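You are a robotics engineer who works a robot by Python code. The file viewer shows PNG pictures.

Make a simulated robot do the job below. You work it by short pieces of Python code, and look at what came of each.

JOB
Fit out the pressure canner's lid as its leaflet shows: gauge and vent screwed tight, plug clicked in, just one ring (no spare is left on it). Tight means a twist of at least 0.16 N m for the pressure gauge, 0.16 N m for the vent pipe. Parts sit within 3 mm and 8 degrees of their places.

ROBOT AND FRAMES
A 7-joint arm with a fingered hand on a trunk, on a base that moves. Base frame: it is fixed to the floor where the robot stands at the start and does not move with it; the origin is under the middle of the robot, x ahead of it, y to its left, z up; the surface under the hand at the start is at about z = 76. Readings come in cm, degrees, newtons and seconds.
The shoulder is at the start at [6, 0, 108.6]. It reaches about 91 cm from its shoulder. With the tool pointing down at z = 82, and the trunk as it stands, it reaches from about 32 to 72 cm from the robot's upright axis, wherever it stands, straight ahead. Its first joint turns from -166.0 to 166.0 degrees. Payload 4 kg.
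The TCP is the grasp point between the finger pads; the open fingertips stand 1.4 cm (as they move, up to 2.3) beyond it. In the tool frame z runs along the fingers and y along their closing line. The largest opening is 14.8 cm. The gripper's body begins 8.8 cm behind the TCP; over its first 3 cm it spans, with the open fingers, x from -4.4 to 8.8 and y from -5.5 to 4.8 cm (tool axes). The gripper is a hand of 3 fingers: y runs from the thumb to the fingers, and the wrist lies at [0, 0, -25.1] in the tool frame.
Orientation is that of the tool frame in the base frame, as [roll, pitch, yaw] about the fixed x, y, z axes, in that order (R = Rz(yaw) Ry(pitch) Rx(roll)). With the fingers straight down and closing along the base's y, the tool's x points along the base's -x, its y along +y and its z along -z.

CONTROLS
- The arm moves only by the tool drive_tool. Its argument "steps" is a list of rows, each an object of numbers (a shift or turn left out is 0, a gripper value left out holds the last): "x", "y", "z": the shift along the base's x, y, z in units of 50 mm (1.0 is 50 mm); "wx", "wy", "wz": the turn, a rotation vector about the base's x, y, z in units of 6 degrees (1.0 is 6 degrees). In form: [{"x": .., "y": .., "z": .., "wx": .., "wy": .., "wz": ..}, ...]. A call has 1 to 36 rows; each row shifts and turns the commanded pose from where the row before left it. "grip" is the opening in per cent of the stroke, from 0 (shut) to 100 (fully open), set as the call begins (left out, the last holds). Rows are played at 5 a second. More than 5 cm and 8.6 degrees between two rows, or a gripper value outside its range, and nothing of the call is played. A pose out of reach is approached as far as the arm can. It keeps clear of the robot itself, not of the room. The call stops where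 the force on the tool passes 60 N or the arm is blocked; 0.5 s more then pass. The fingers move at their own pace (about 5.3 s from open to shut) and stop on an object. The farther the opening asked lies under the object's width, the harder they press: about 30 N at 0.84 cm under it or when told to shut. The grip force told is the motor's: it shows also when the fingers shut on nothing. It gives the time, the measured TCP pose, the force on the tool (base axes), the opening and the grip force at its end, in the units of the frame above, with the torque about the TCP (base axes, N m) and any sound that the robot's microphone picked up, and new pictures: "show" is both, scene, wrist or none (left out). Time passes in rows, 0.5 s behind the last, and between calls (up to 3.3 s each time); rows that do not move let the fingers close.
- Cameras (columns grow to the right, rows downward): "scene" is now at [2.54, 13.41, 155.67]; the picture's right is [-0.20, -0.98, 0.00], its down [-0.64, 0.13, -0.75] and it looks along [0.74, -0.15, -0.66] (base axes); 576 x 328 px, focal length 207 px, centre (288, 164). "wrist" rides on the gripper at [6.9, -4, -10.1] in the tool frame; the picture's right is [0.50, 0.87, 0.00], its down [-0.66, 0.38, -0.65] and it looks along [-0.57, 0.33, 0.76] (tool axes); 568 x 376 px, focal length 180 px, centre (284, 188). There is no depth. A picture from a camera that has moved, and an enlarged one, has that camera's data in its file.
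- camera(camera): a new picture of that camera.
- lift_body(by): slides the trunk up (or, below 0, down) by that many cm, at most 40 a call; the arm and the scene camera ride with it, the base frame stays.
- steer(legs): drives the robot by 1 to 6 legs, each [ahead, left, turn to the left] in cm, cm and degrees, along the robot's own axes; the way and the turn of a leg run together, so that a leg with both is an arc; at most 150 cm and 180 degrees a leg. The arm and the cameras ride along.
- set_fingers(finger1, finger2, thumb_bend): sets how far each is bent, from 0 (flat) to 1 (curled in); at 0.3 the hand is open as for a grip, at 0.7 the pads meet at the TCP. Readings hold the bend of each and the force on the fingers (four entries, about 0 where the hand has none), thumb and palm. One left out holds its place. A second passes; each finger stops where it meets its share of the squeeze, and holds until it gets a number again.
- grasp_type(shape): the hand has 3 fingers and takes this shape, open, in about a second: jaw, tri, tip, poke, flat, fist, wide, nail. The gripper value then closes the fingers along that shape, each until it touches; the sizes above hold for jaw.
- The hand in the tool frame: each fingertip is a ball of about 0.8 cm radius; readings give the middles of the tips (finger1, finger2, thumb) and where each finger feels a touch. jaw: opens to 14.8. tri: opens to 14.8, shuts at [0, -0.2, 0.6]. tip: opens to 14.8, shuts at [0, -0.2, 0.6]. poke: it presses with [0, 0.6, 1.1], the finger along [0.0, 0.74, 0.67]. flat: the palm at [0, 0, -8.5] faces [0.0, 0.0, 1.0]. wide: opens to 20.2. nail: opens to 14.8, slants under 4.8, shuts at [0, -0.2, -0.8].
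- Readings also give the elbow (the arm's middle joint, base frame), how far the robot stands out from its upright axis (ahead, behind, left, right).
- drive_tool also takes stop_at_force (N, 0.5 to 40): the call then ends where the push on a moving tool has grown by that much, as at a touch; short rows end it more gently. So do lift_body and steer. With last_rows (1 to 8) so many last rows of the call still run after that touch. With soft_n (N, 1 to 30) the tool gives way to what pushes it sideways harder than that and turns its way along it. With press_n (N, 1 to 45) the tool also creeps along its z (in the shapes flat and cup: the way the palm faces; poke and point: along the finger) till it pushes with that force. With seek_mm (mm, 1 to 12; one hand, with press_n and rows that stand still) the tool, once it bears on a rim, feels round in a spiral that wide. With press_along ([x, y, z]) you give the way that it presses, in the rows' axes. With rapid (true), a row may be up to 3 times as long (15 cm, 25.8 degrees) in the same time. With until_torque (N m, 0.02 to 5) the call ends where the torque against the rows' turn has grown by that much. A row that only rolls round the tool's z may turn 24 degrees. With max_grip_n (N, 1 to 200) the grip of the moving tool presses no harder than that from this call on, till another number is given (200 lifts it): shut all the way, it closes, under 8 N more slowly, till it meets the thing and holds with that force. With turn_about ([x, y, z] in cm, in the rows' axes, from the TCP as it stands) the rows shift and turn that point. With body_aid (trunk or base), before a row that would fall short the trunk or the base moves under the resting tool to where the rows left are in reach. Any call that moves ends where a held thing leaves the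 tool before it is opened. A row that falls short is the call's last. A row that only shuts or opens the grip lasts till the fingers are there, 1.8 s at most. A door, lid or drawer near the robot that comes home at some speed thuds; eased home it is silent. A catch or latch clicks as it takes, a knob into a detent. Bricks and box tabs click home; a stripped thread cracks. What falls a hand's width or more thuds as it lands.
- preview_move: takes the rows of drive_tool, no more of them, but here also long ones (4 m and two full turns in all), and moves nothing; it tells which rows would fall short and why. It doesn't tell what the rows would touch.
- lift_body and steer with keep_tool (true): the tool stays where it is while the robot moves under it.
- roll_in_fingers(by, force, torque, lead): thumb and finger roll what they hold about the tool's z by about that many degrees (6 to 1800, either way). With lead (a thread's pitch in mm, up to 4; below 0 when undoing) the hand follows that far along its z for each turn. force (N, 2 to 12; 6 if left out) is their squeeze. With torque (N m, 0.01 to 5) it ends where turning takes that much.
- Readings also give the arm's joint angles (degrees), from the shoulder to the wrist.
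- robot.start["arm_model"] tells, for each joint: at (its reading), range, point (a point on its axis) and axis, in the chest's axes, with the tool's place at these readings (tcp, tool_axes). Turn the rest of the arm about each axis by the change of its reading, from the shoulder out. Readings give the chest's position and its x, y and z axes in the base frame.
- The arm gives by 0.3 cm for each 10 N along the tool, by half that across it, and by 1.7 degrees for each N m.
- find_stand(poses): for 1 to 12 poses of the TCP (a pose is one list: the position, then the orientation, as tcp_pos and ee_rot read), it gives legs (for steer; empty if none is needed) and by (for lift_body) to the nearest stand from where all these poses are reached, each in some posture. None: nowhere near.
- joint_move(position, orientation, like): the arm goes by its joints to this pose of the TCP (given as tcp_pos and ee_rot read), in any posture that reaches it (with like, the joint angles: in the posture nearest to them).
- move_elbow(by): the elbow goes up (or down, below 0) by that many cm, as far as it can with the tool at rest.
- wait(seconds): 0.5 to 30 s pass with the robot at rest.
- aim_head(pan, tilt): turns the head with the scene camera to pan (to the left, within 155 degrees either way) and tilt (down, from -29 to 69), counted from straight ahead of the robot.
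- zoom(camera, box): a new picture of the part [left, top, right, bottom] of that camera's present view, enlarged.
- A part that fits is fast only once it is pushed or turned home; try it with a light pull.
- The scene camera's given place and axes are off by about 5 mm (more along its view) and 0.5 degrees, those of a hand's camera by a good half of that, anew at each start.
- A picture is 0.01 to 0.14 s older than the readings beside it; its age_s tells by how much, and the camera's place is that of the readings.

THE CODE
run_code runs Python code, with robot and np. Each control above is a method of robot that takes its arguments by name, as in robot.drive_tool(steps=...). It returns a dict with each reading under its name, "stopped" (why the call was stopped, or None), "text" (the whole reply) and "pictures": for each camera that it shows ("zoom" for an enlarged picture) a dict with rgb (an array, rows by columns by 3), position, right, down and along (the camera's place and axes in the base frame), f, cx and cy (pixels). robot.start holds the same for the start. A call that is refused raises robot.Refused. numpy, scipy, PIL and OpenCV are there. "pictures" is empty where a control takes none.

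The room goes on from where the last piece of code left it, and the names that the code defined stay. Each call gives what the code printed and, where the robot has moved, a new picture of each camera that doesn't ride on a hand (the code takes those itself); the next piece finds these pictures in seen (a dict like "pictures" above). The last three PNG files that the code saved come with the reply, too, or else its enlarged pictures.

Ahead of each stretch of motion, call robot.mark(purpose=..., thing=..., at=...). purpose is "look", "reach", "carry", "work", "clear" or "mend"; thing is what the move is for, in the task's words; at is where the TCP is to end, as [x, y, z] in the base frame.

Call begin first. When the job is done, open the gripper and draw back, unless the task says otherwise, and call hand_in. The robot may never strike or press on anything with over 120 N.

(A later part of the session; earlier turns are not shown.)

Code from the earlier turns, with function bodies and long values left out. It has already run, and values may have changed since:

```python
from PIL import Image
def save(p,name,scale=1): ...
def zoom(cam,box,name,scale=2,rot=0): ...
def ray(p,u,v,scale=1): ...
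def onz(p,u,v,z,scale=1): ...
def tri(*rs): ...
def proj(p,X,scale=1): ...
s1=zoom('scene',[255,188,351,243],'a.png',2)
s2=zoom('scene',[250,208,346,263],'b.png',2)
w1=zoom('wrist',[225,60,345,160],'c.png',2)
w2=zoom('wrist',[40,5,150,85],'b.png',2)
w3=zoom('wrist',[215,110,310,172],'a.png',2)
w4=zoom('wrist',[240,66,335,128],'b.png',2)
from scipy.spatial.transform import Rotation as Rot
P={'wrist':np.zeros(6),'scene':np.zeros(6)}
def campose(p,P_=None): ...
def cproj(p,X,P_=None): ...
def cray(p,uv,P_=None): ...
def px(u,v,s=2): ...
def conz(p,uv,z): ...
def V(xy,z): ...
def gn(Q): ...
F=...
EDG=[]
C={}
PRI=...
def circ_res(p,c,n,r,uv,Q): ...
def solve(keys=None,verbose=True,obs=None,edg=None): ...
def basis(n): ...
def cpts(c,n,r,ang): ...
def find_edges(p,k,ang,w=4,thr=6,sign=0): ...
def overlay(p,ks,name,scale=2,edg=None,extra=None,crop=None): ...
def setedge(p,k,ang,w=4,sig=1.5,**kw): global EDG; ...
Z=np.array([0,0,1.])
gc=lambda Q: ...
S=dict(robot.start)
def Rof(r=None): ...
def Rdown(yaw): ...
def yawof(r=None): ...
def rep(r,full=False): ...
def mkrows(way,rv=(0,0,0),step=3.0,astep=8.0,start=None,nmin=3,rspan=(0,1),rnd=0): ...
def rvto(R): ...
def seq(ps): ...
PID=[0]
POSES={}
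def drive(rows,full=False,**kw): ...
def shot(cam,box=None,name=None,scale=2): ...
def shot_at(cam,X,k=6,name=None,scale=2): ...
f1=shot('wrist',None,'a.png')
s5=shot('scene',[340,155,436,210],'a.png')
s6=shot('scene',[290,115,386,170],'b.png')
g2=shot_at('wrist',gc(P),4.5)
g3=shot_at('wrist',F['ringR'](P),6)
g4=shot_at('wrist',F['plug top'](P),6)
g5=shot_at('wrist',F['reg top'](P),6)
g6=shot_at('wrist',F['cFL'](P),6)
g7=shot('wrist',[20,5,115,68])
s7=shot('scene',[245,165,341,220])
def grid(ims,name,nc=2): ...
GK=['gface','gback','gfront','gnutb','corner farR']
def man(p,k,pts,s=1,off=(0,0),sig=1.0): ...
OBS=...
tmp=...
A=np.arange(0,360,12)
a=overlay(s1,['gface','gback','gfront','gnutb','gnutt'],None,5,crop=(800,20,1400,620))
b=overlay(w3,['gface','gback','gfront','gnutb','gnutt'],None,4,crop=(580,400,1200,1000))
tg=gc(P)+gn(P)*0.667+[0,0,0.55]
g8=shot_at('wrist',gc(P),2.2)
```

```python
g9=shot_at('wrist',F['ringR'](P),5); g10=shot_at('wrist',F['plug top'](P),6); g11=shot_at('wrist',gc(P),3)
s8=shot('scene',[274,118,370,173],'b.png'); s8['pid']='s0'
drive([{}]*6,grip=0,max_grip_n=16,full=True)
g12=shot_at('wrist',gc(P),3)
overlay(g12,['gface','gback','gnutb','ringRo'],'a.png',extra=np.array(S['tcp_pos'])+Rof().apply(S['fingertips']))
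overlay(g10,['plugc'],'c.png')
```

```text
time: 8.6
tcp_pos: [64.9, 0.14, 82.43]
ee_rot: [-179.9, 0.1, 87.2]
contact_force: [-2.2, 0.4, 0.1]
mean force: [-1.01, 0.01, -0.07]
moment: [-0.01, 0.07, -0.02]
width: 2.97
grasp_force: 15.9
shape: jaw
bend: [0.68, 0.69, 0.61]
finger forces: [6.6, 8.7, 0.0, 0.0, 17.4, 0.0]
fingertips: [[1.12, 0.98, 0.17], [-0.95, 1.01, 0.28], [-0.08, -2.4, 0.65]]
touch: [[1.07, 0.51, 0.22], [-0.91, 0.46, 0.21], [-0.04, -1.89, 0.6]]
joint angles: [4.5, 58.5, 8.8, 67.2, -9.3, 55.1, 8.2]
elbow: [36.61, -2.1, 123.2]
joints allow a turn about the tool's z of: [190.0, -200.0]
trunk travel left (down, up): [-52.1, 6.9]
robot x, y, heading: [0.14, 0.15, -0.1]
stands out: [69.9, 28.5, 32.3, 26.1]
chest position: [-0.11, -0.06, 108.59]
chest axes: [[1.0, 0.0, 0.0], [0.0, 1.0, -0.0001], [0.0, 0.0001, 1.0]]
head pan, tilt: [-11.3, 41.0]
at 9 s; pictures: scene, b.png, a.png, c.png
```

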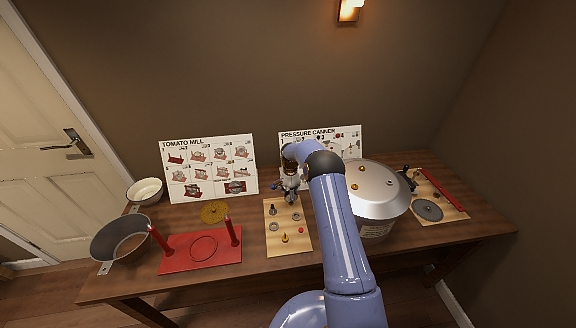

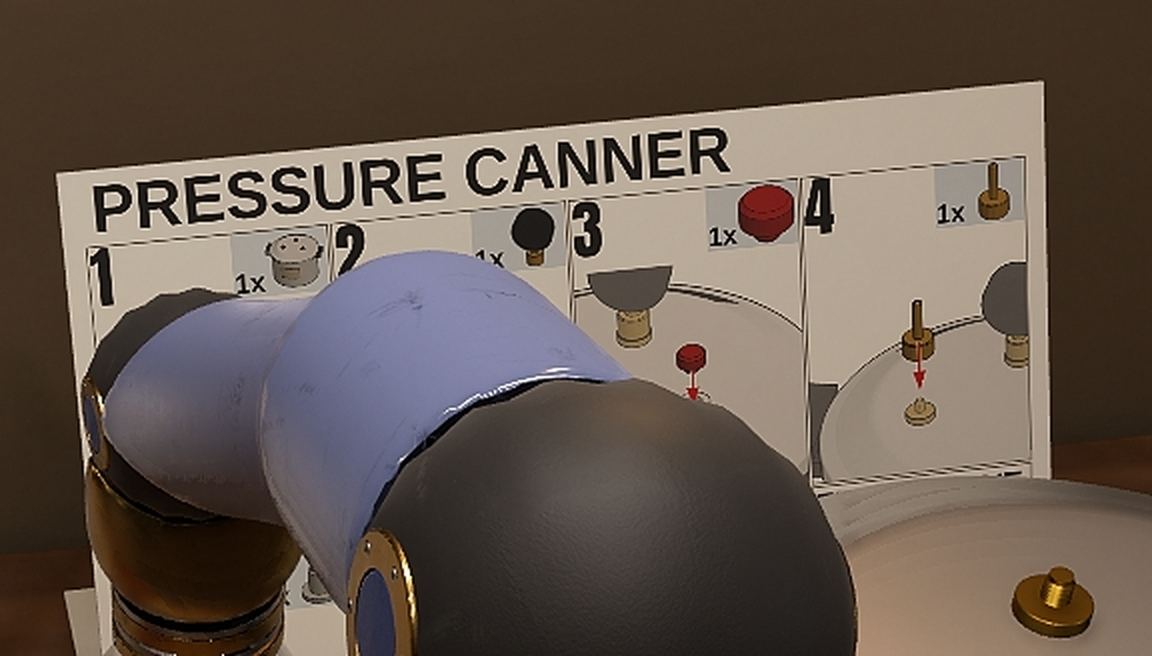

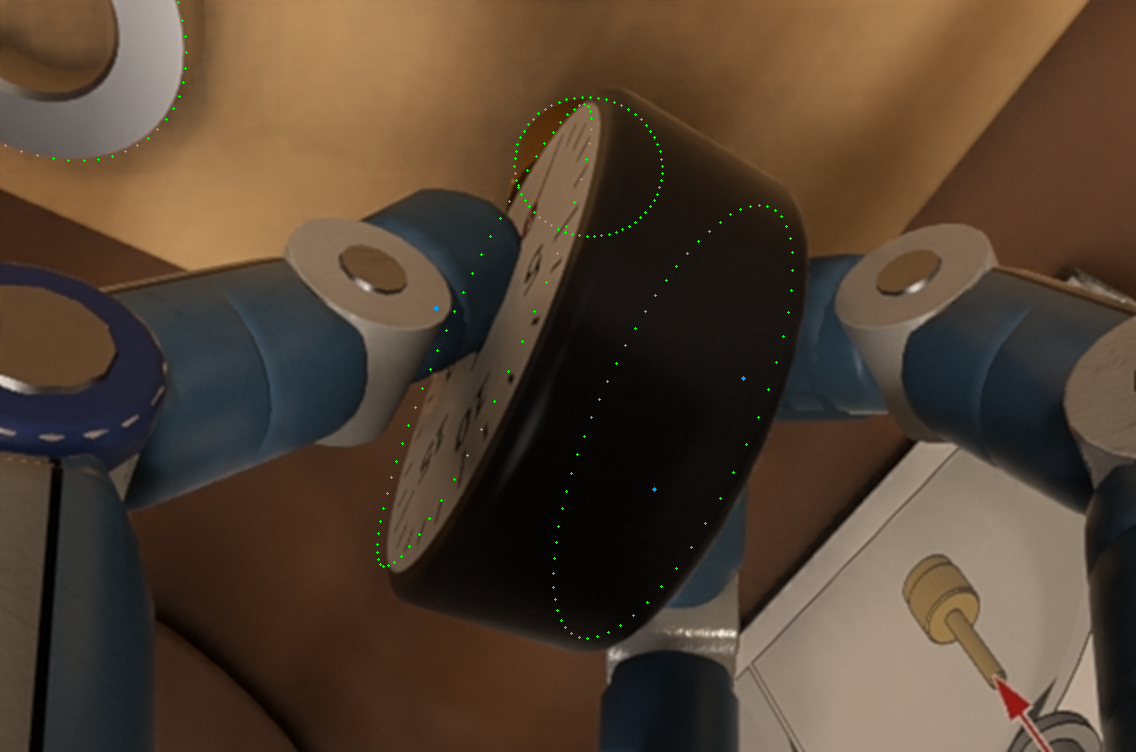

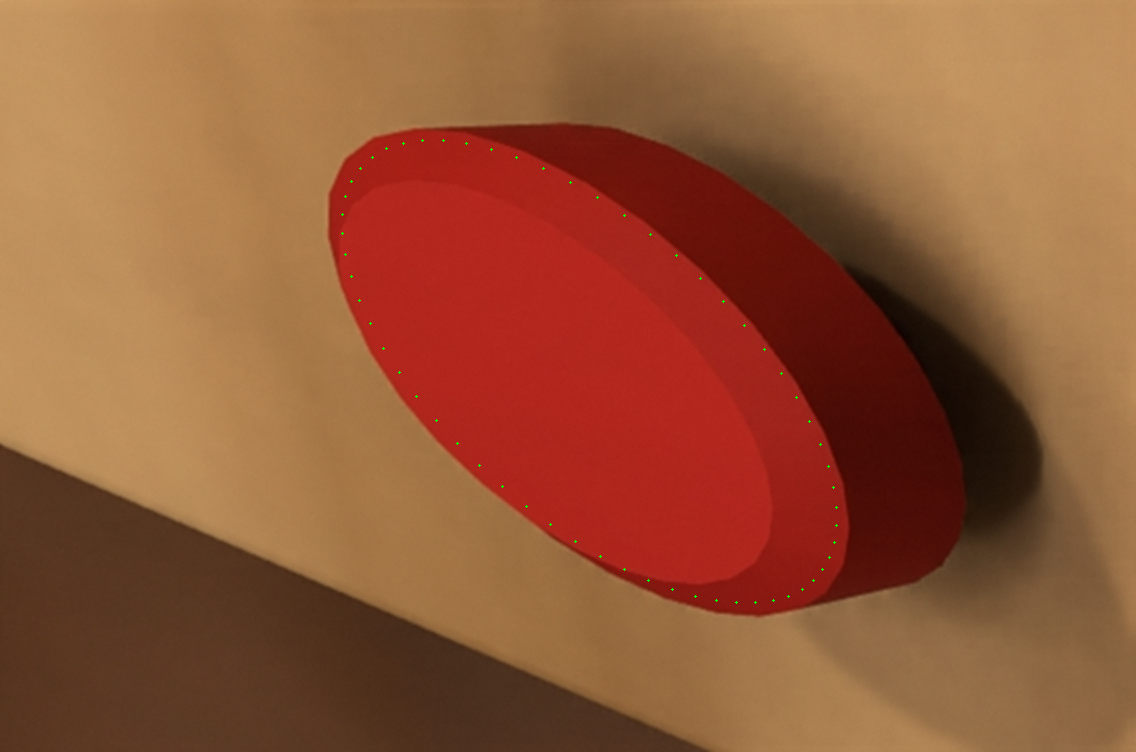

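```python
yw=230; Rg=Rdown(yw)
tg=F['gstud'](P)-Rg.apply([0,-0.67-1.0,6.05+3.5]); print(tg)
rows=mkrows([[64.7,0.1,110],tg],[0,0,yw-yawof()],step=2.8,astep=8.3,rnd=10,rspan=(0.28,1))
print(len(rows),robot.preview_move(steps=rows)['text'])
robot.mark(purpose='carry',thing='pressure gauge',at=(F['gstud'](P)-Rg.apply([0,-0.67,6.05])).round(1).tolist())
drive(rows)
h0=shot('wrist',None,'a.png')
h1=shot_at('wrist',np.array(S['tcp_pos'])+Rof().apply([0,-0.67,2]),2.6,'b.png')
s9=shot('scene',[320,135,416,190],'c.png')
```

```text
[ 56.95 -26.62 110.39]
29 every row is in reach
fingertips at the last pose, as now bent (base frame): [[55.5, -26.8, 110.3], [56.8, -25.2, 110.3], [58.8, -28.1, 109.9]]
{'time': 14.8, 'stopped': None, 'tcp_pos': [56.93, -26.6, 110.52], 'ee_rot': [180.0, -0.2, -129.5], 'contact_force': [0.7, -0.4, -2.1], 'moment': [-0.04, -0.01, -0.01], 'width': 2.91, 'grasp_force': 16.1, 'bend': [0.68, 0.69, 0.61], 'finger forces': [8.6, 11.5, 0.0, 0.0, 20.3, 0.0], 'fingertips': [[1.16, 0.9, 0.23], [-0.97, 0.91, 0.19], [-0.04, -2.52, 0.55]], 'joint angles': [41.8, 45.3, 35.3, 46.6, -24.5, 93.7, -157.5], 'touch': [[1.25, 0.26, 0.27], [-0.89, 0.43, 0.37], [-0.02, -2.02, 0.59]], "joints allow a turn about the tool's z of": [350.0, -20.0]}
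at 15 s; pictures: scene, a.png, b.png, c.png
```

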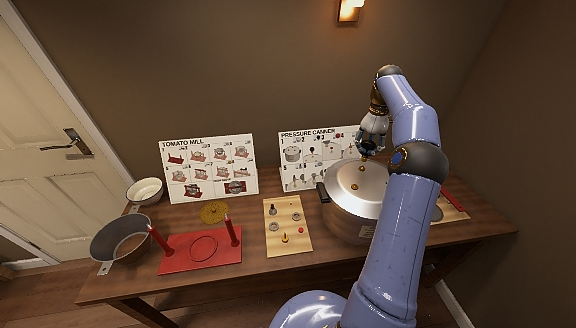

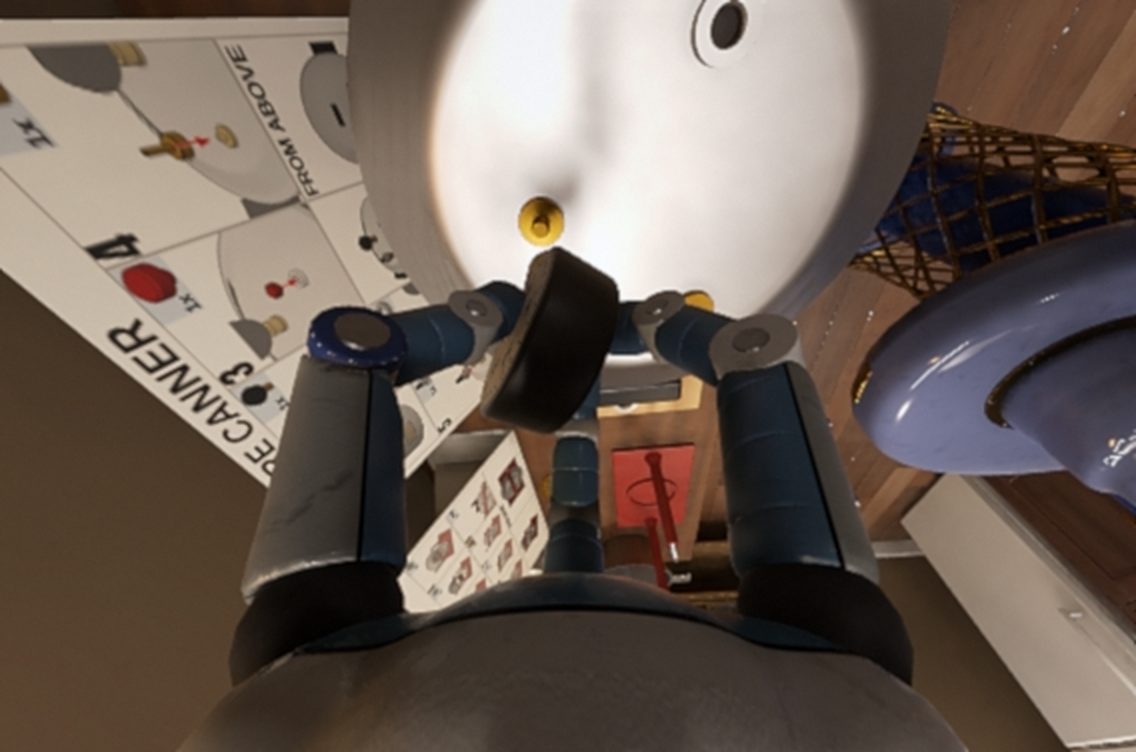

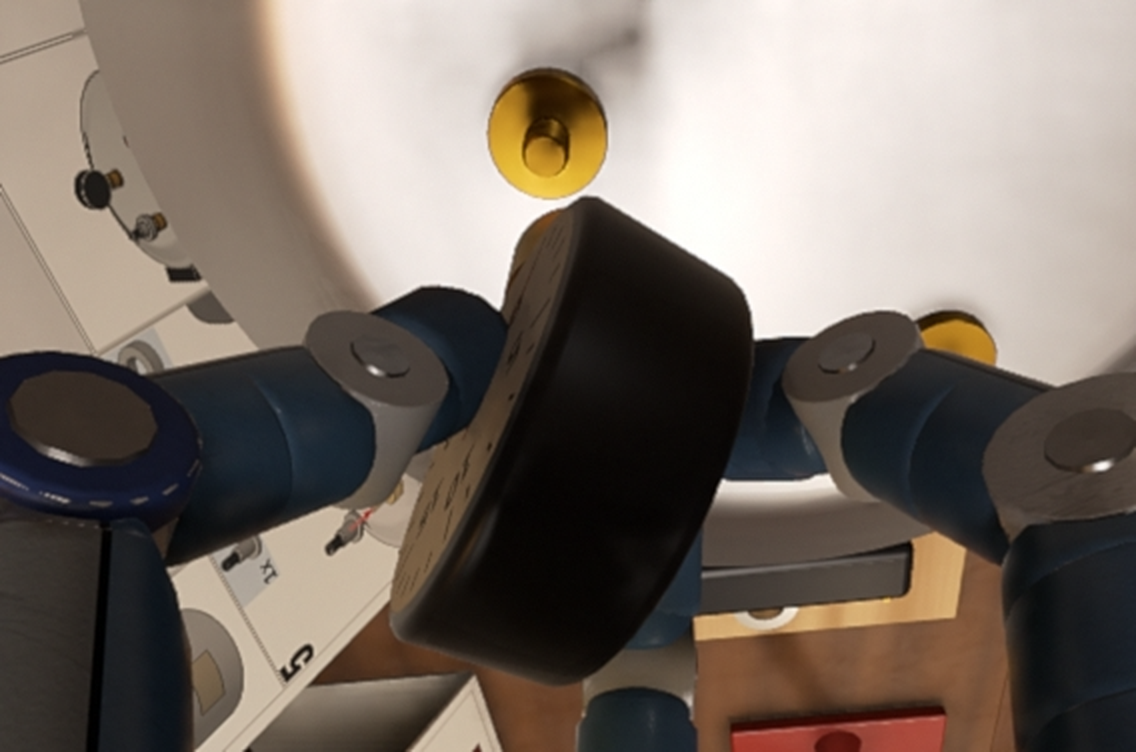

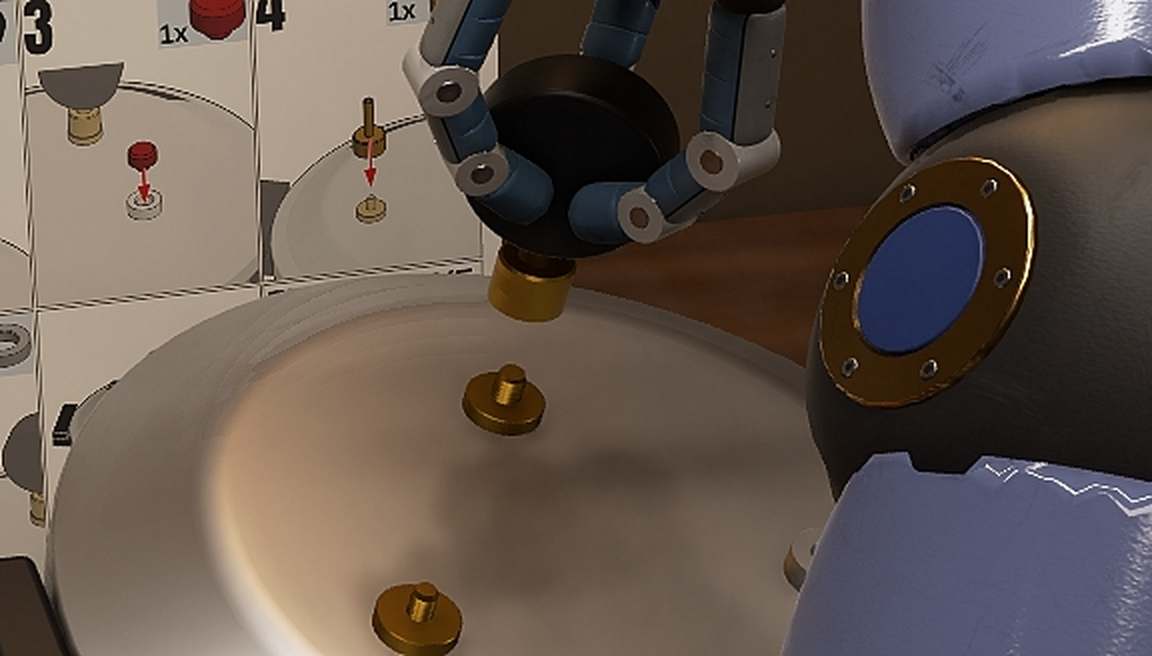

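```python
print(s9['position'],S['chest position']); s9['pid']='s0'
P['hole']=conz(s5,px(596,317),100.0)[:2]; P['hh']=np.array([-0.7]); P['rho']=np.array([1.3]); P['rhi']=np.array([0.7])
F['hole']=lambda Q:V(Q['hole'],Q['zl']+Q['hh']); C['holeo']=lambda Q:(F['hole'](Q),Z,Q['rho'][0]); C['holei']=lambda Q:(F['hole'](Q),Z,Q['rhi'][0])
h2=shot_at('wrist',F['gstud'](P),6); h3=shot_at('wrist',F['hole'](P),6)
h4=shot_at('wrist',np.array(S['tcp_pos'])+Rof().apply([0,-0.67,0.4]),3.4)
P['rplug'][0]=1.1; P['rpt']=np.array([0.93]); P['hpc']=np.array([0.15]); P['hph']=np.array([0.8])
C['plugc']=lambda Q:(F['plug top'](Q)-Q['hpc'][0]*Z,Z,Q['rplug'][0]); C['plugt']=lambda Q:(F['plug top'](Q),Z,Q['rpt'][0]); C['plugb']=lambda Q:(F['plug top'](Q)-Q['hph'][0]*Z,Z,Q['rplug'][0])
man(g10,'plugb',[(610,128),(690,160),(770,207),(850,270),(905,340),(945,410),(964,480),(945,563)],2)
man(g10,'plugt',[(420,181),(345,215),(560,225),(690,330),(771,500),(710,583),(600,562)],2)
man(g10,'plugc',[(420,129),(330,200),(848,520),(760,615),(660,240)],2)
setedge(g9,'ringRo',np.arange(20,200,10),5); setedge(g11,'gface',np.arange(-80,81,8),3,sign=-1)
solve(verbose=False)
grid([overlay(h2,['gbossc','gstudc'],None,1),overlay(h3,['holeo','holei'],None,1),overlay(g9,['ringRo','ringRi'],None,1),overlay(g10,['plugc','plugt','plugb'],None,1),overlay(w2,['gbossc','gstudc','vbossc','vstudc'],None,1),overlay(g11,['gface','gback','gnutb'],None,1)],'a.png')
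overlay(s5,['holeo','holei','gbossc','gstudc'],'b.png',4,crop=(400,200,1400,800))
```

```text
[  2.56  13.39 155.68] [-0.1, -0.07, 108.61]
at 15 s; pictures: a.png, b.png
```

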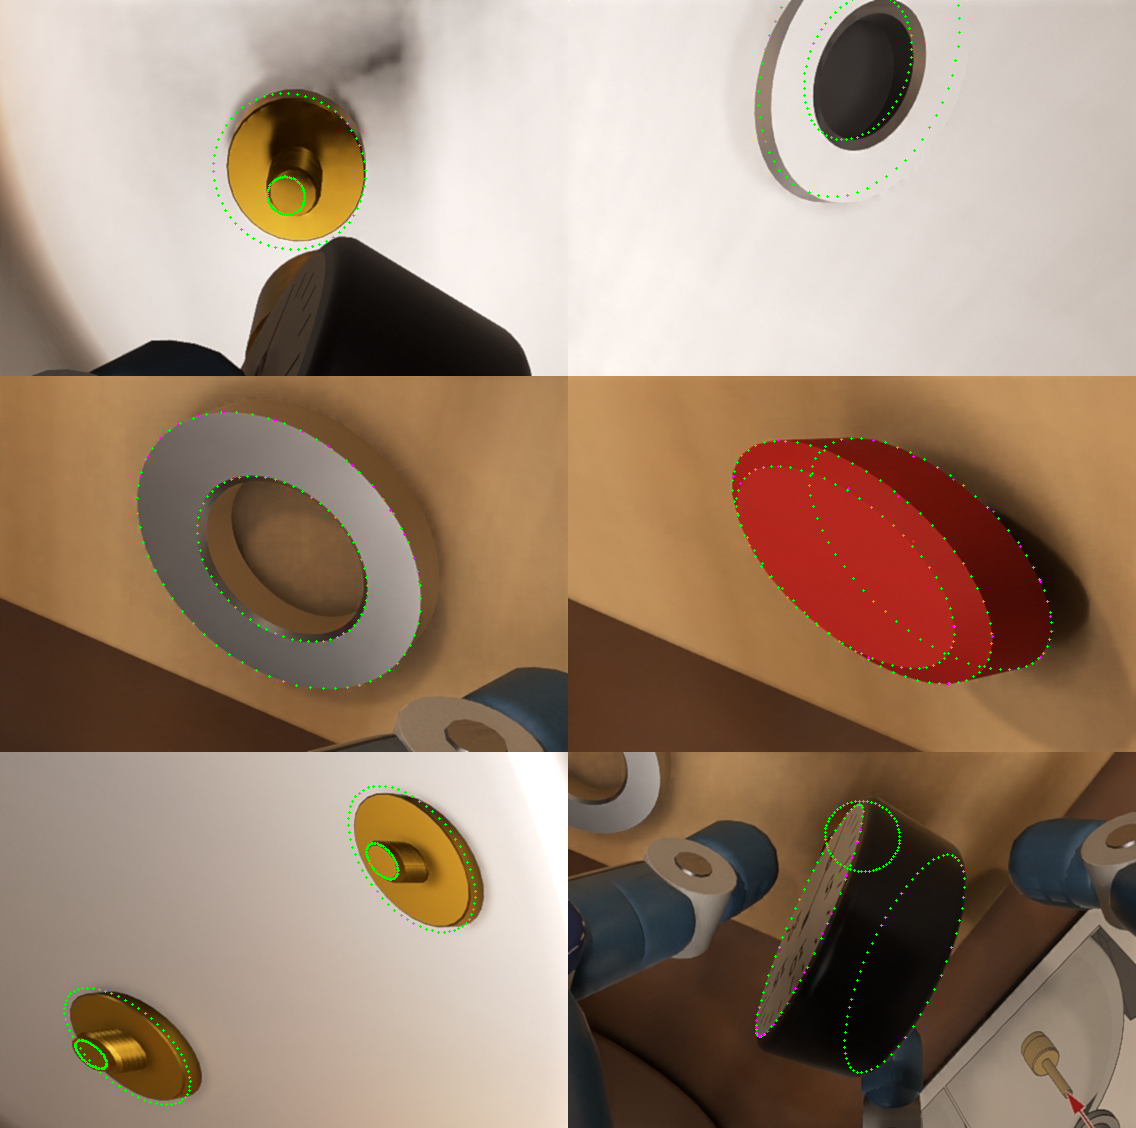

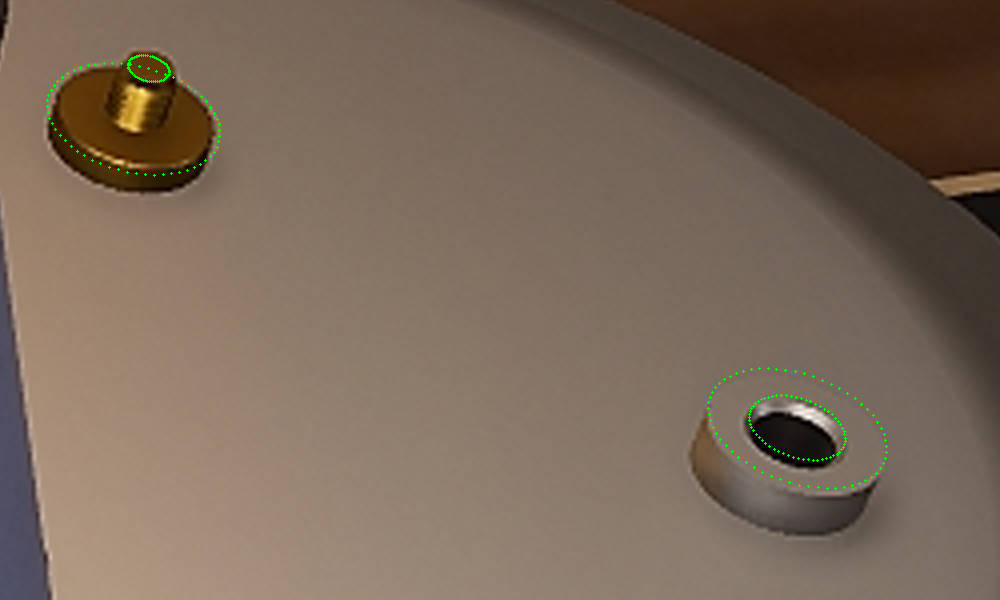

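```python
OBS[:]=[o for o in OBS if o[1] not in('vboss','gboss')]
OBS+=[(h2,'gstud',np.array([293,195.5]),1.0),(s5,'hole',px(795+400,433+200,4),1.0)]
P['rboss'][0]=1.28
man(h2,'gbossc',[(227,165),(297,241),(366,175),(248,218),(345,222)])
man(h3,'holei',[(814,100),(853,151),(926,55),(905,115),(835,35)],off=(568,0))
solve(verbose=False)
for it in range(2):
    setedge(h2,'gbossc',np.arange(-20,170,8),3,sign=1)
    setedge(h3,'holei',A,3,sign=1)
    setedge(w2,'vbossc',A,3); setedge(w2,'vstudc',np.arange(0,360,30),2); setedge(w2,'gstudc',np.arange(0,360,30),2)
    setedge(g9,'ringRo',np.arange(120,340,10),3)
    solve(verbose=['wrist','scene','zb','zl','gstud','vstud','hole','hh','hstud','rboss','rstud','rhi','plug','hplug','hph','hpc','rplug','pose_w0','pose_w1','pose_w2','pose_w4'] if it else False)
# held gauge: centre and rotation (world), gauge frame: x = back normal, z = up
P['hg']=np.array(S['tcp_pos'])+Rof().apply([0,-0.77,0.42]); P['hgr']=np.zeros(3); R0g=Rot.from_euler('z',yawof()-90,degrees=True)
HR=lambda Q:Rot.from_rotvec(np.radians(Q['hgr']))*R0g
C['Hface']=lambda Q:(Q['hg']+HR(Q).apply([-Q['gt'][0],0,0]),HR(Q).apply([1,0,0]),Q['grf'][0])
C['Hback']=lambda Q:(Q['hg']+HR(Q).apply([Q['gt'][0]-.05,0,0]),HR(Q).apply([1,0,0]),Q['gr'][0])
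C['Hnutb']=lambda Q:(Q['hg']+HR(Q).apply([0,0,-Q['gh'][0]+.03]),HR(Q).apply([0,0,1]),Q['rgn'][0])
C['Hnutt']=lambda Q:(Q['hg']+HR(Q).apply([0,0,-Q['gh'][0]+Q['hgn'][0]]),HR(Q).apply([0,0,1]),Q['rgn'][0])
HK=['Hface','Hback','Hnutb','Hnutt']
overlay(h4,HK+['gbossc','gstudc'],'a.png')
overlay(s9,HK+['gbossc','gstudc'],'b.png',4,crop=(700,50,1600,900))
```

```text
cost 29.3
wrist [ 0.04  0.09  0.35  0.09 -0.07  0.32] +- [0.08 0.17 0.2  0.1  0.14 0.11]
scene [ 0.26 -0.54  0.55  0.12 -0.38  0.25] +- [0.25 0.26 0.25 0.14 0.16 0.15]
zb [76.36] +- [0.26]
zl [100.86] +- [0.26]
plug [48.97 -1.  ] +- [0.06 0.06]
vstud [ 49.45 -20.53] +- [0.06 0.06]
gstud [ 58.09 -27.65] +- [0.06 0.05]
hstud [1.14] +- [0.03]
hplug [1.72] +- [0.05]
pose_w0 [ 0.01 -0.01 -0.   -0.    0.01 -0.  ] +- [0.03 0.03 0.03 0.04 0.04 0.04]
rplug [1.1] +- [0.01]
rboss [1.28] +- [0.01]
rstud [0.3] +- [0.01]
pose_w1 [-0.01 -0.01  0.    0.01 -0.01 -0.  ] +- [0.02 0.02 0.02 0.04 0.04 0.04]
hole [ 46.67 -31.82] +- [5.31 5.48]
hh [1.95] +- [6.47]
rhi [3.39] +- [10.]
hpc [0.21] +- [0.01]
hph [1.04] +- [0.01]
pose_w2 [ 0.01  0.01  0.   -0.    0.    0.01] +- [0.02 0.02 0.03 0.04 0.04 0.04]
pose_w4 [-0.01  0.   -0.   -0.01 -0.   -0.  ] +- [0.03 0.03 0.03 0.04 0.04 0.04]
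at 15 s; pictures: a.png, b.png
```

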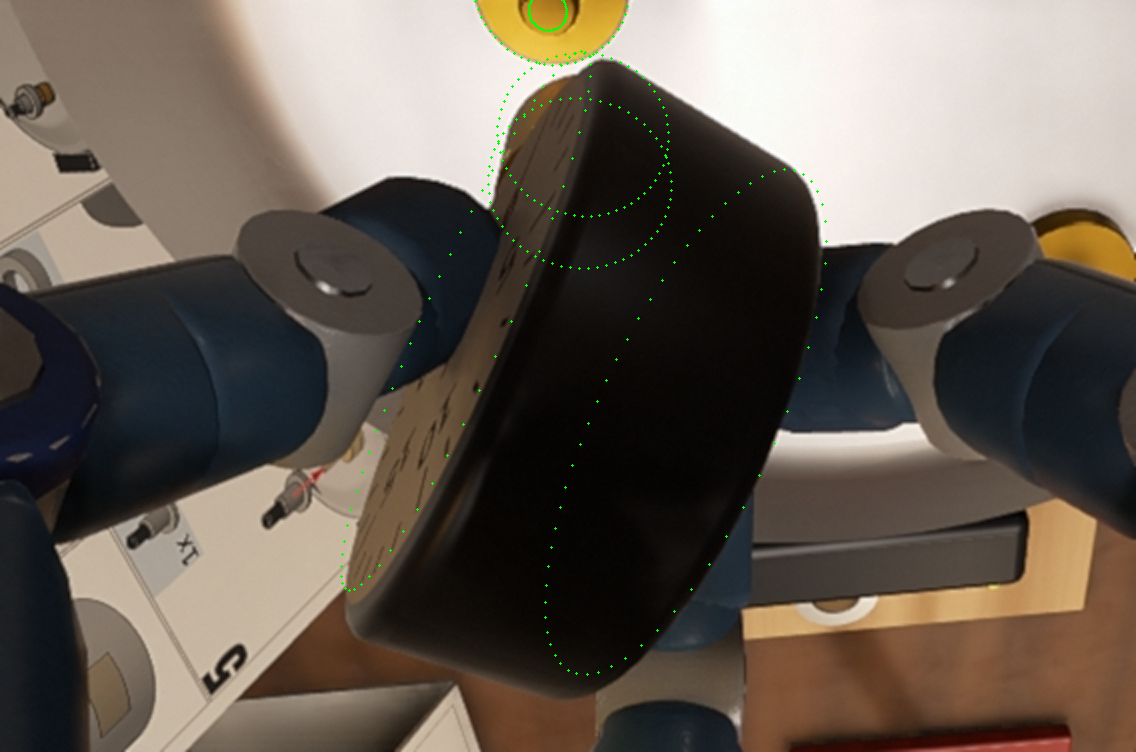

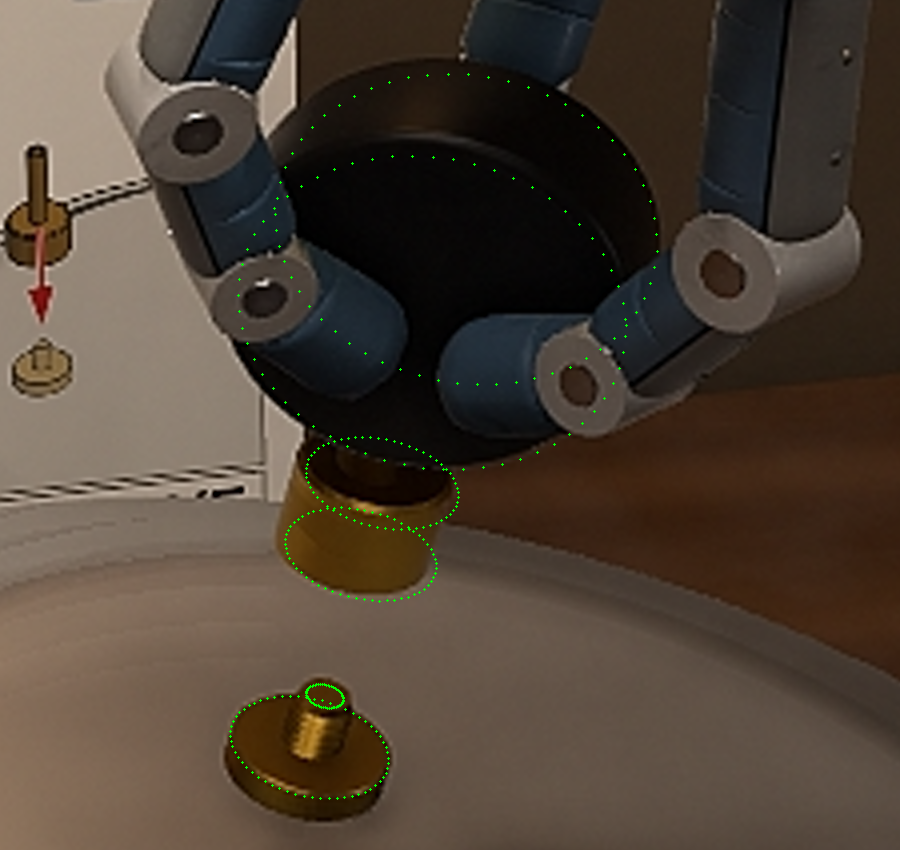

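```python
s5['pid']='s1'; s9['pid']='s4'
P['hole']=conz(s5,px(596,317),100.1)[:2]; P['hh']=np.array([-0.75]); P['rhi']=np.array([0.72])
OBS+=[(s5,'gstud',px(148+400,63.5+200,4),.7),(s9,'gstud',px(324+700,690+50,4),.7),(s9,'vstud',px(425,590),.7)]
man(h3,'holei',[(814,100),(853,151),(926,55),(905,115),(835,35)],off=(568,0))
man(h4,'Hface',[(582,76),(586,125),(555,245),(505,370),(440,500),(385,582),(357,606),(350,560),(385,435),(520,150),(553,98)],2)
man(h4,'Hback',[(819,240),(810,320),(780,430),(740,520),(690,605),(640,663),(600,688)],2)
man(h4,'Hnutb',[(507,135),(520,105),(540,86),(560,77)],2)
man(s9,'Hnutb',[(277,540),(295,572),(330,589),(370,595),(405,588),(429,566)],4,off=(-700,-50))
man(s9,'Hnutt',[(299,462),(320,492),(360,508),(400,512),(435,503),(452,485)],4,off=(-700,-50),sig=2)
HE=[e for e in EDG if e[1] in HK]; EDG[:]=[e for e in EDG if e[1] not in HK]
solve([k for k in P if k not in('hg','hgr')]+['pose_s1','pose_s4'],verbose=['hole','hh','rhi','gstud','zl'],obs=OBS+[(h3,'hole',np.array([870-568,78.]),3)])
solve(['hg','hgr','hgn'],obs=[],edg=HE)
def intool(X): return Rof().inv().apply(np.asarray(X)-S['tcp_pos'])
nb=P['hg']+HR(P).apply([0,0,-P['gh'][0]])
print('dial in tool',intool(P['hg']),'nut in tool',intool(nb),'axis',HR(P).apply([0,0,1])*57.3)
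overlay(h4,HK+['gbossc','gstudc'],'a.png',edg=HE)
overlay(s9,HK+['gbossc','gstudc'],'b.png',4,crop=(700,50,1600,900),edg=HE)
overlay(h3,['holei','holeo'],'c.png',1)
```

```text
cost 32.5
zl [100.83] +- [0.26]
gstud [ 58.09 -27.66] +- [0.06 0.05]
hole [ 48.85 -34.05] +- [0.08 0.08]
hh [-0.79] +- [0.08]
rhi [0.73] +- [0.01]
cost 10.0
hg [ 57.56 -26.88 110.13] +- [0.01 0.02 0.03]
hgr [0.25 0.95 0.74] +- [0.31 0.29 0.31]
hgn [1.77] +- [0.09]
dial in tool [-0.18 -0.67  0.39] nut in tool [-0.16 -0.58  6.01] axis [ 0.96 -0.25 57.29]
at 15 s; pictures: a.png, b.png, c.png
```

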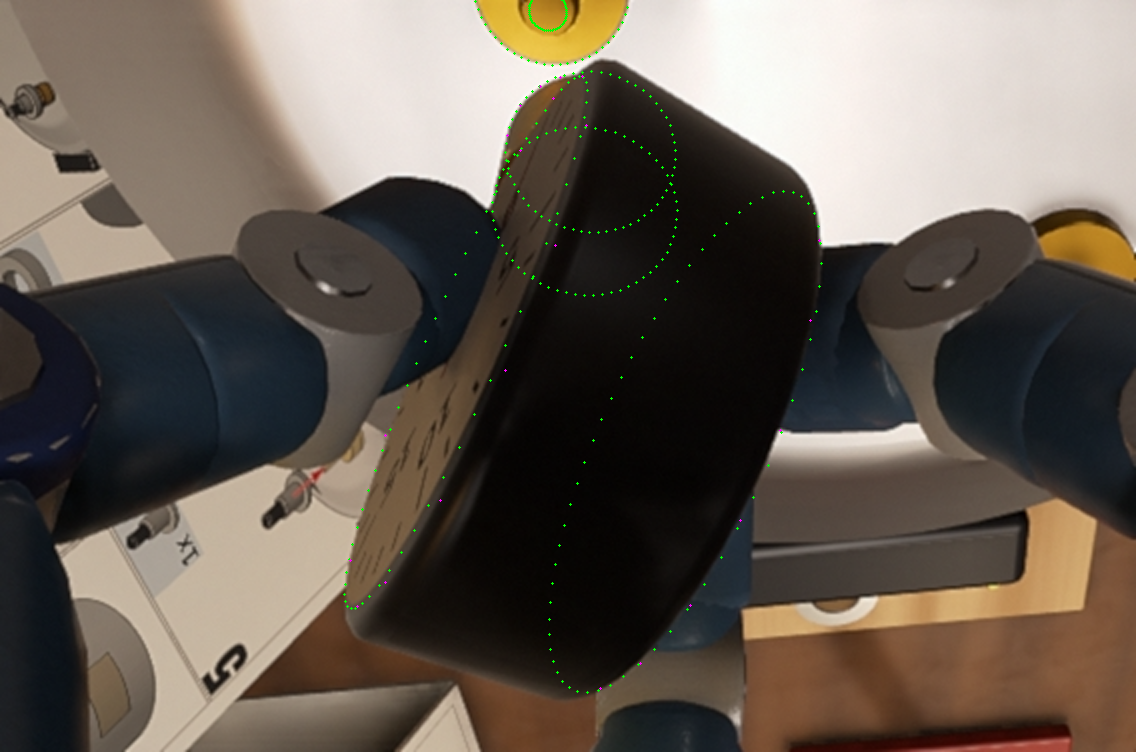

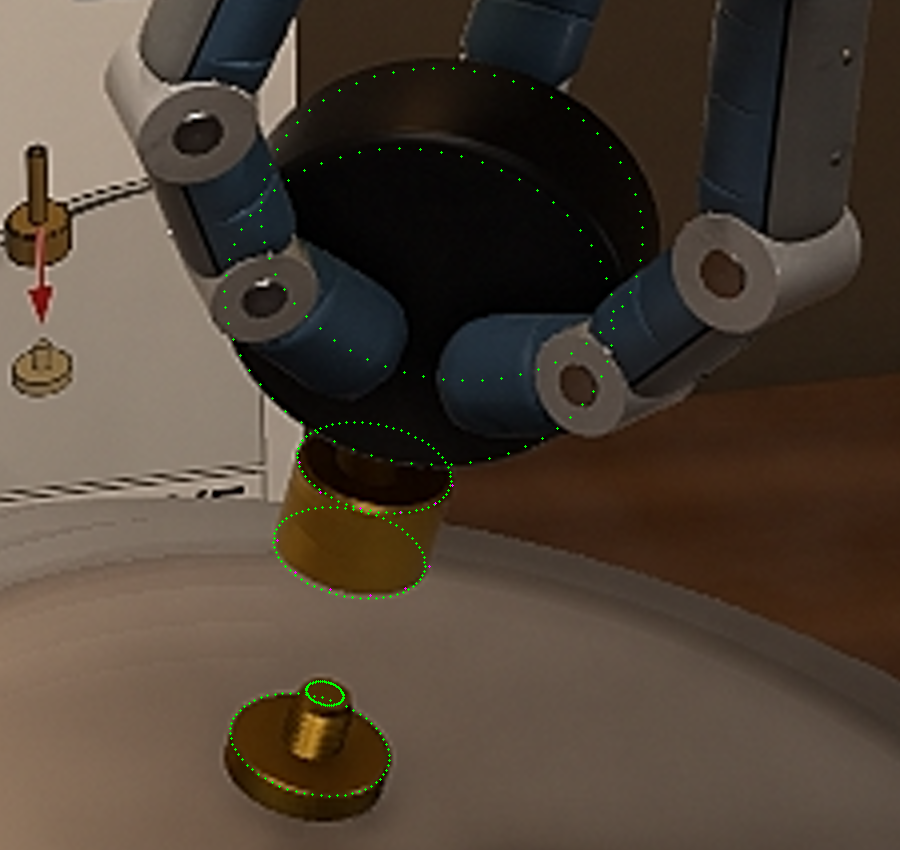

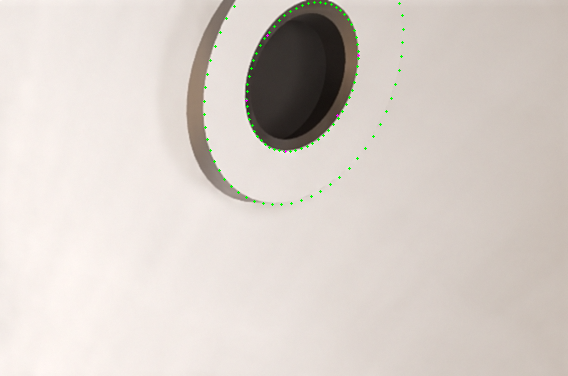

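```python
def camR(p):
    R=np.stack([p['right'],p['down'],p['along']],1).astype(float); return Rot.from_matrix(R)
w1['tcp']=np.array(robot.start['tcp_pos']); w1['R']=Rof(robot.start)
for p in (w1,f1,g8,g12,h0):
    print(p['position'],p['R'].inv().apply(p['position']-p['tcp']),(p['R'].inv()*camR(p)).as_euler('ZXY',degrees=True), camR(p).as_euler('ZXY',degrees=True))
```

```text
[ 39.94  -3.71 128.95] [  6.88  -3.94 -10.21] [ 60.08 -40.93  -0.02] [-60.08  40.93 179.98]
[ 60.13   7.15 101.17] [  6.99  -3.8  -10.06] [ 60.03 -40.85   0.01] [-152.86   40.98 -179.94]
[61.42  7.39 92.53] [  7.05  -3.87 -10.1 ] [ 60.04 -40.89   0.01] [-152.69   40.97  179.94]
[61.37  7.41 92.57] [  7.07  -3.9  -10.15] [ 59.98 -40.84   0.02] [-152.66   40.88  179.84]
[ 55.62 -34.25 120.56] [  6.77  -3.86 -10.02] [ 60.07 -40.93   0.17] [  -9.66   40.75 -179.7 ]
at 15 s; pictures: none, as the robot has not moved
```

```python
CAMT=np.array([6.93,-4.0,-10.1]); CAMR=Rot.from_euler('ZXY',[60,-40.9,0],degrees=True)
def truepose():
    p=robot.camera(camera='wrist')['pictures']['wrist']; R=camR(p)*CAMR.inv()
    S['tcp_read']=S['tcp_pos']; S['tcp_pos']=(p['position']-R.apply(CAMT)); S['ee_rot']=R.as_euler('xyz',degrees=True)
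    return S['tcp_pos']
def after(r,full=False):
    PID[0]+=1; POSES[PID[0]]={k:v for k,v in r.items() if k!='pictures'}; rep(r,full); truepose(); print('TCPc',S['tcp_pos'],S['ee_rot']); return r
def drive(rows,full=False,**kw): return after(robot.drive_tool(steps=rows,**kw),full)
truepose(); NUT=intool(nb); DIAL=intool(P['hg']); RGT=Rof().inv()*HR(P); print(NUT,DIAL)
rv=np.array([-0.25,-0.9,0]); Rn=Rot.from_rotvec(np.radians(rv))*Rof()
tg=F['gstud'](P)+[0,0,0.3]-Rn.apply(NUT)
drive(mkrows([tg+[0,0,1.3],tg],rv,step=0.9,rnd=1))
def held_pred():
    P['hg']=S['tcp_pos']+Rof().apply(DIAL); P['hgr']=np.degrees((Rof()*RGT*R0g.inv()).as_rotvec())
def gview():
    global h5,s10
    h5=shot_at('wrist',S['tcp_pos']+Rof().apply([0,-0.67,0.8]),3.2); s10=shot('scene',[320,135,416,190])
    overlay(h5,HK+['gbossc','gstudc'],'a.png'); overlay(s10,['Hnutb','gbossc'],'b.png',4,crop=(700,150,1600,1000))
held_pred(); print('nut-stud',S['tcp_pos']+Rof().apply(NUT)-F['gstud'](P)); gview()
```

```text
[-0.02 -0.77  5.93] [-0.04 -0.84  0.31]
{'time': 16.2, 'stopped': None, 'tcp_pos': [57.59, -27.39, 107.04], 'ee_rot': [-179.4, 0.2, -129.5], 'contact_force': [0.9, 0.2, -2.4], 'moment': [0.0, 0.01, 0.03], 'width': 2.93, 'grasp_force': 16.3, 'bend': [0.68, 0.69, 0.61], 'finger forces': [8.1, 11.9, 0.1, 0.1, 20.2, 0.0], 'fingertips': [[1.33, 0.89, 0.14], [-0.93, 0.98, 0.35], [-0.04, -2.52, 0.55]], 'joint angles': [43.3, 46.1, 35.0, 51.6, -24.5, 87.5, -157.1], 'touch': [[1.25, 0.24, 0.27], [-0.94, 0.35, 0.41], [0.0, -2.01, 0.64]], "joints allow a turn about the tool's z of": [350.0, -20.0]}
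TCPc [ 57.58 -27.23 107.1 ] [-179.28    0.19 -129.34]
nut-stud [ 0.16 -0.08  0.36]
at 16 s; pictures: scene, a.png, b.png
```

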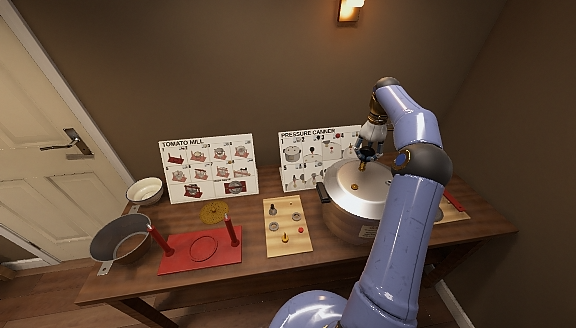

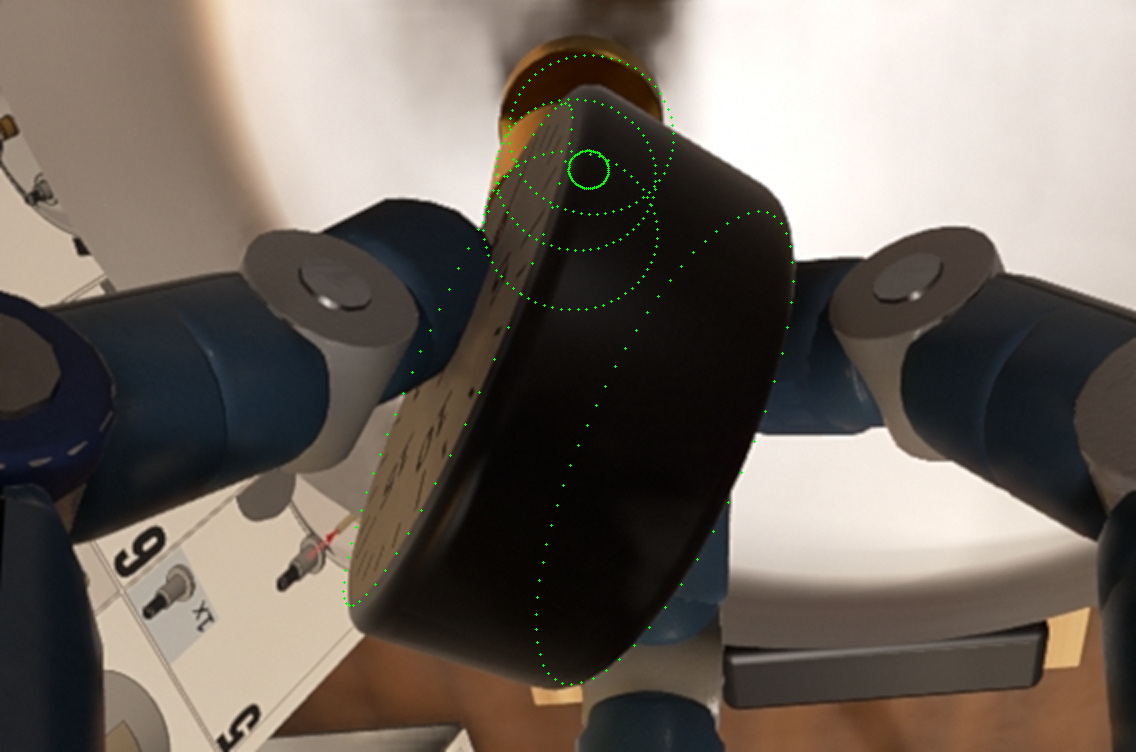

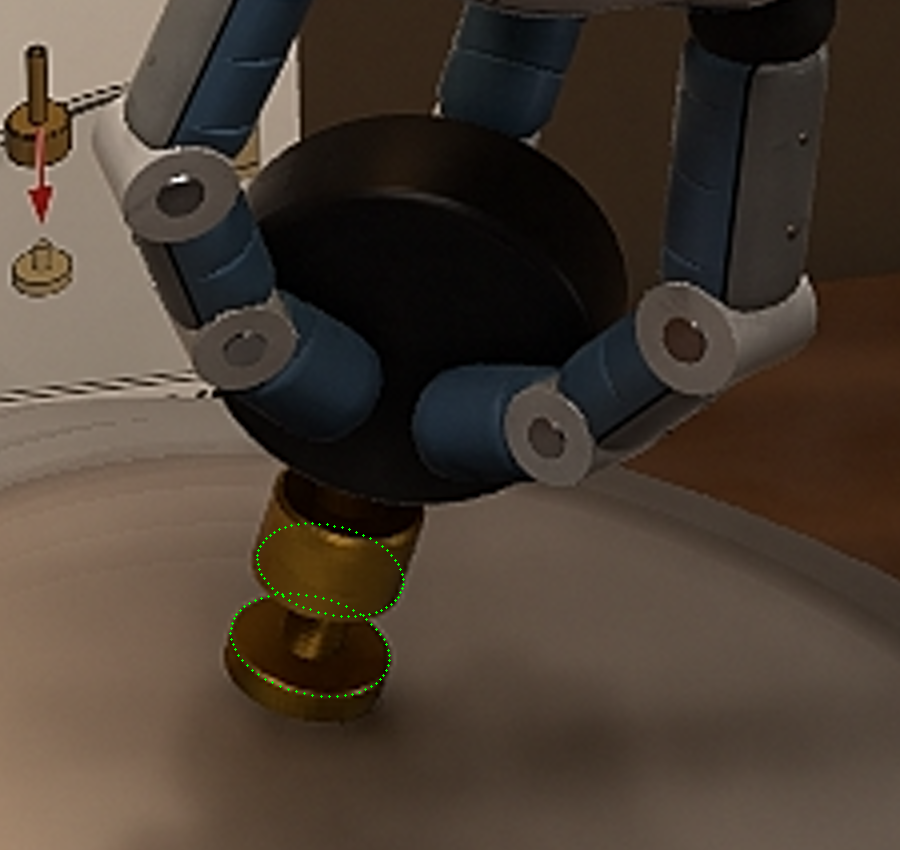

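```python
POSESIG=np.array([.06,.06,.06,.08,.08,.08])
def boost(p,g=0.5):
    q=dict(p); q['rgb']=(255*(np.asarray(p['rgb'])/255.)**g).astype(np.uint8); return q
h6=boost(shot_at('wrist',F['gboss'](P),6),0.6)
g0=P['gstud'].copy(); P['gstud']=g0+[0.16,-0.06]
for it in range(2):
    uv=find_edges(h6,'gbossc',np.arange(-175,0,6),4,thr=4)
    E=[(h6,'gbossc',uv,1.)]; solve(['gstud'],obs=[],edg=E)
overlay(h6,['gbossc','Hnutb'],'a.png',edg=E)
print('nut-stud',S['tcp_pos']+Rof().apply(NUT)-F['gstud'](P)); P['gstud']=g0
```

```text
cost 8.2
gstud [ 58.24 -27.75] +- [0.01 0.01]
cost 9.3
gstud [ 58.22 -27.78] +- [0.   0.01]
nut-stud [0.03 0.05 0.36]
at 16 s; pictures: a.png
```

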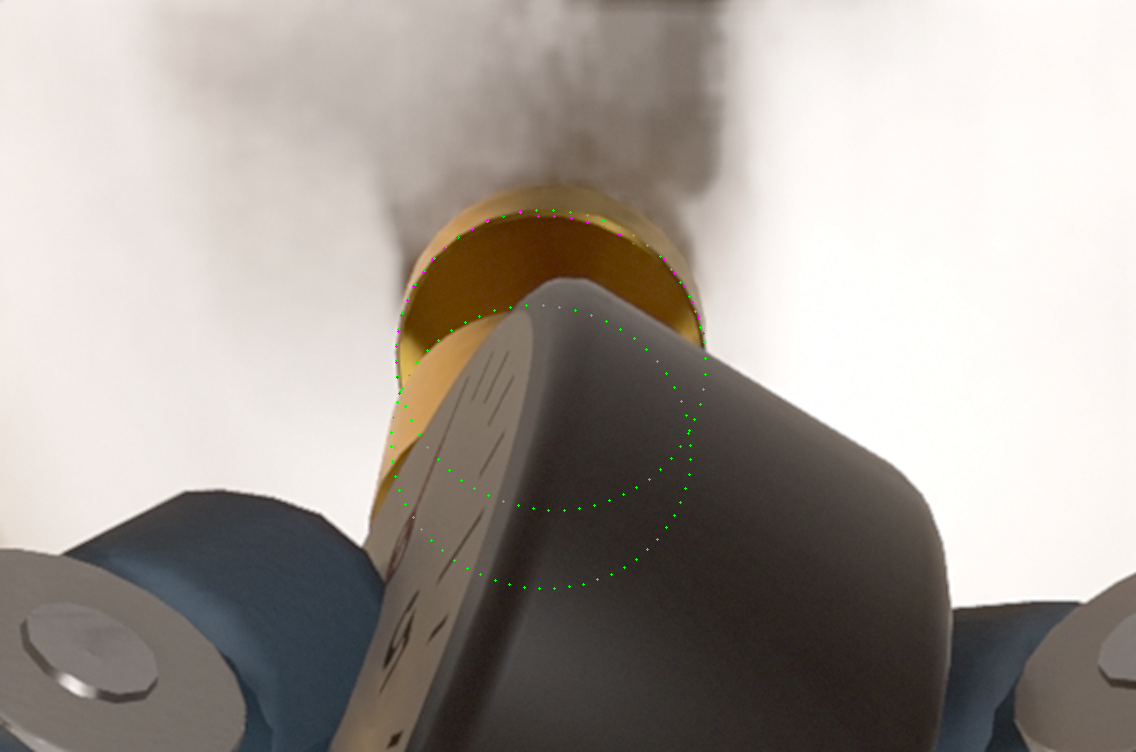

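```python
rows=[dict(x=-0.01/5,y=-0.035/5,z=-0.12/5)]*2+[dict(z=-0.1/5)]*11
drive(rows,stop_at_force=3)
held_pred(); print('nut-stud',S['tcp_pos']+Rof().apply(NUT)-F['gstud'](P)); gview()
```

```text
{'time': 19.2, 'stopped': "stopped in row 12: the force on the tool changed by as much as was asked; the commanded pose now lies on the row's line, as far along as the tool got", 'tcp_pos': [57.59, -27.34, 106.18], 'ee_rot': [-179.4, 0.2, -129.5], 'contact_force': [0.0, 1.3, -0.8], 'moment': [0.01, 0.03, 0.03], 'width': 2.92, 'grasp_force': 16.3, 'bend': [0.68, 0.69, 0.61], 'finger forces': [8.6, 12.1, 0.0, 0.0, 20.0, 0.0], 'fingertips': [[1.33, 0.89, 0.14], [-0.93, 0.98, 0.35], [-0.04, -2.52, 0.55]], 'joint angles': [43.7, 46.1, 34.9, 53.2, -24.5, 85.9, -156.9], 'touch': [[1.2, 0.32, 0.31], [-0.88, 0.45, 0.34], [0.01, -1.95, 0.54]], "joints allow a turn about the tool's z of": [350.0, -20.0], 'stopped in row 12': "the force on the tool changed by as much as was asked; the commanded pose now lies on the row's line, as far along as the tool got"}
TCPc [ 57.56 -27.21 106.2 ] [-179.34    0.22 -129.39]
nut-stud [ 0.14 -0.05 -0.55]
at 19 s; pictures: scene, a.png, b.png
```

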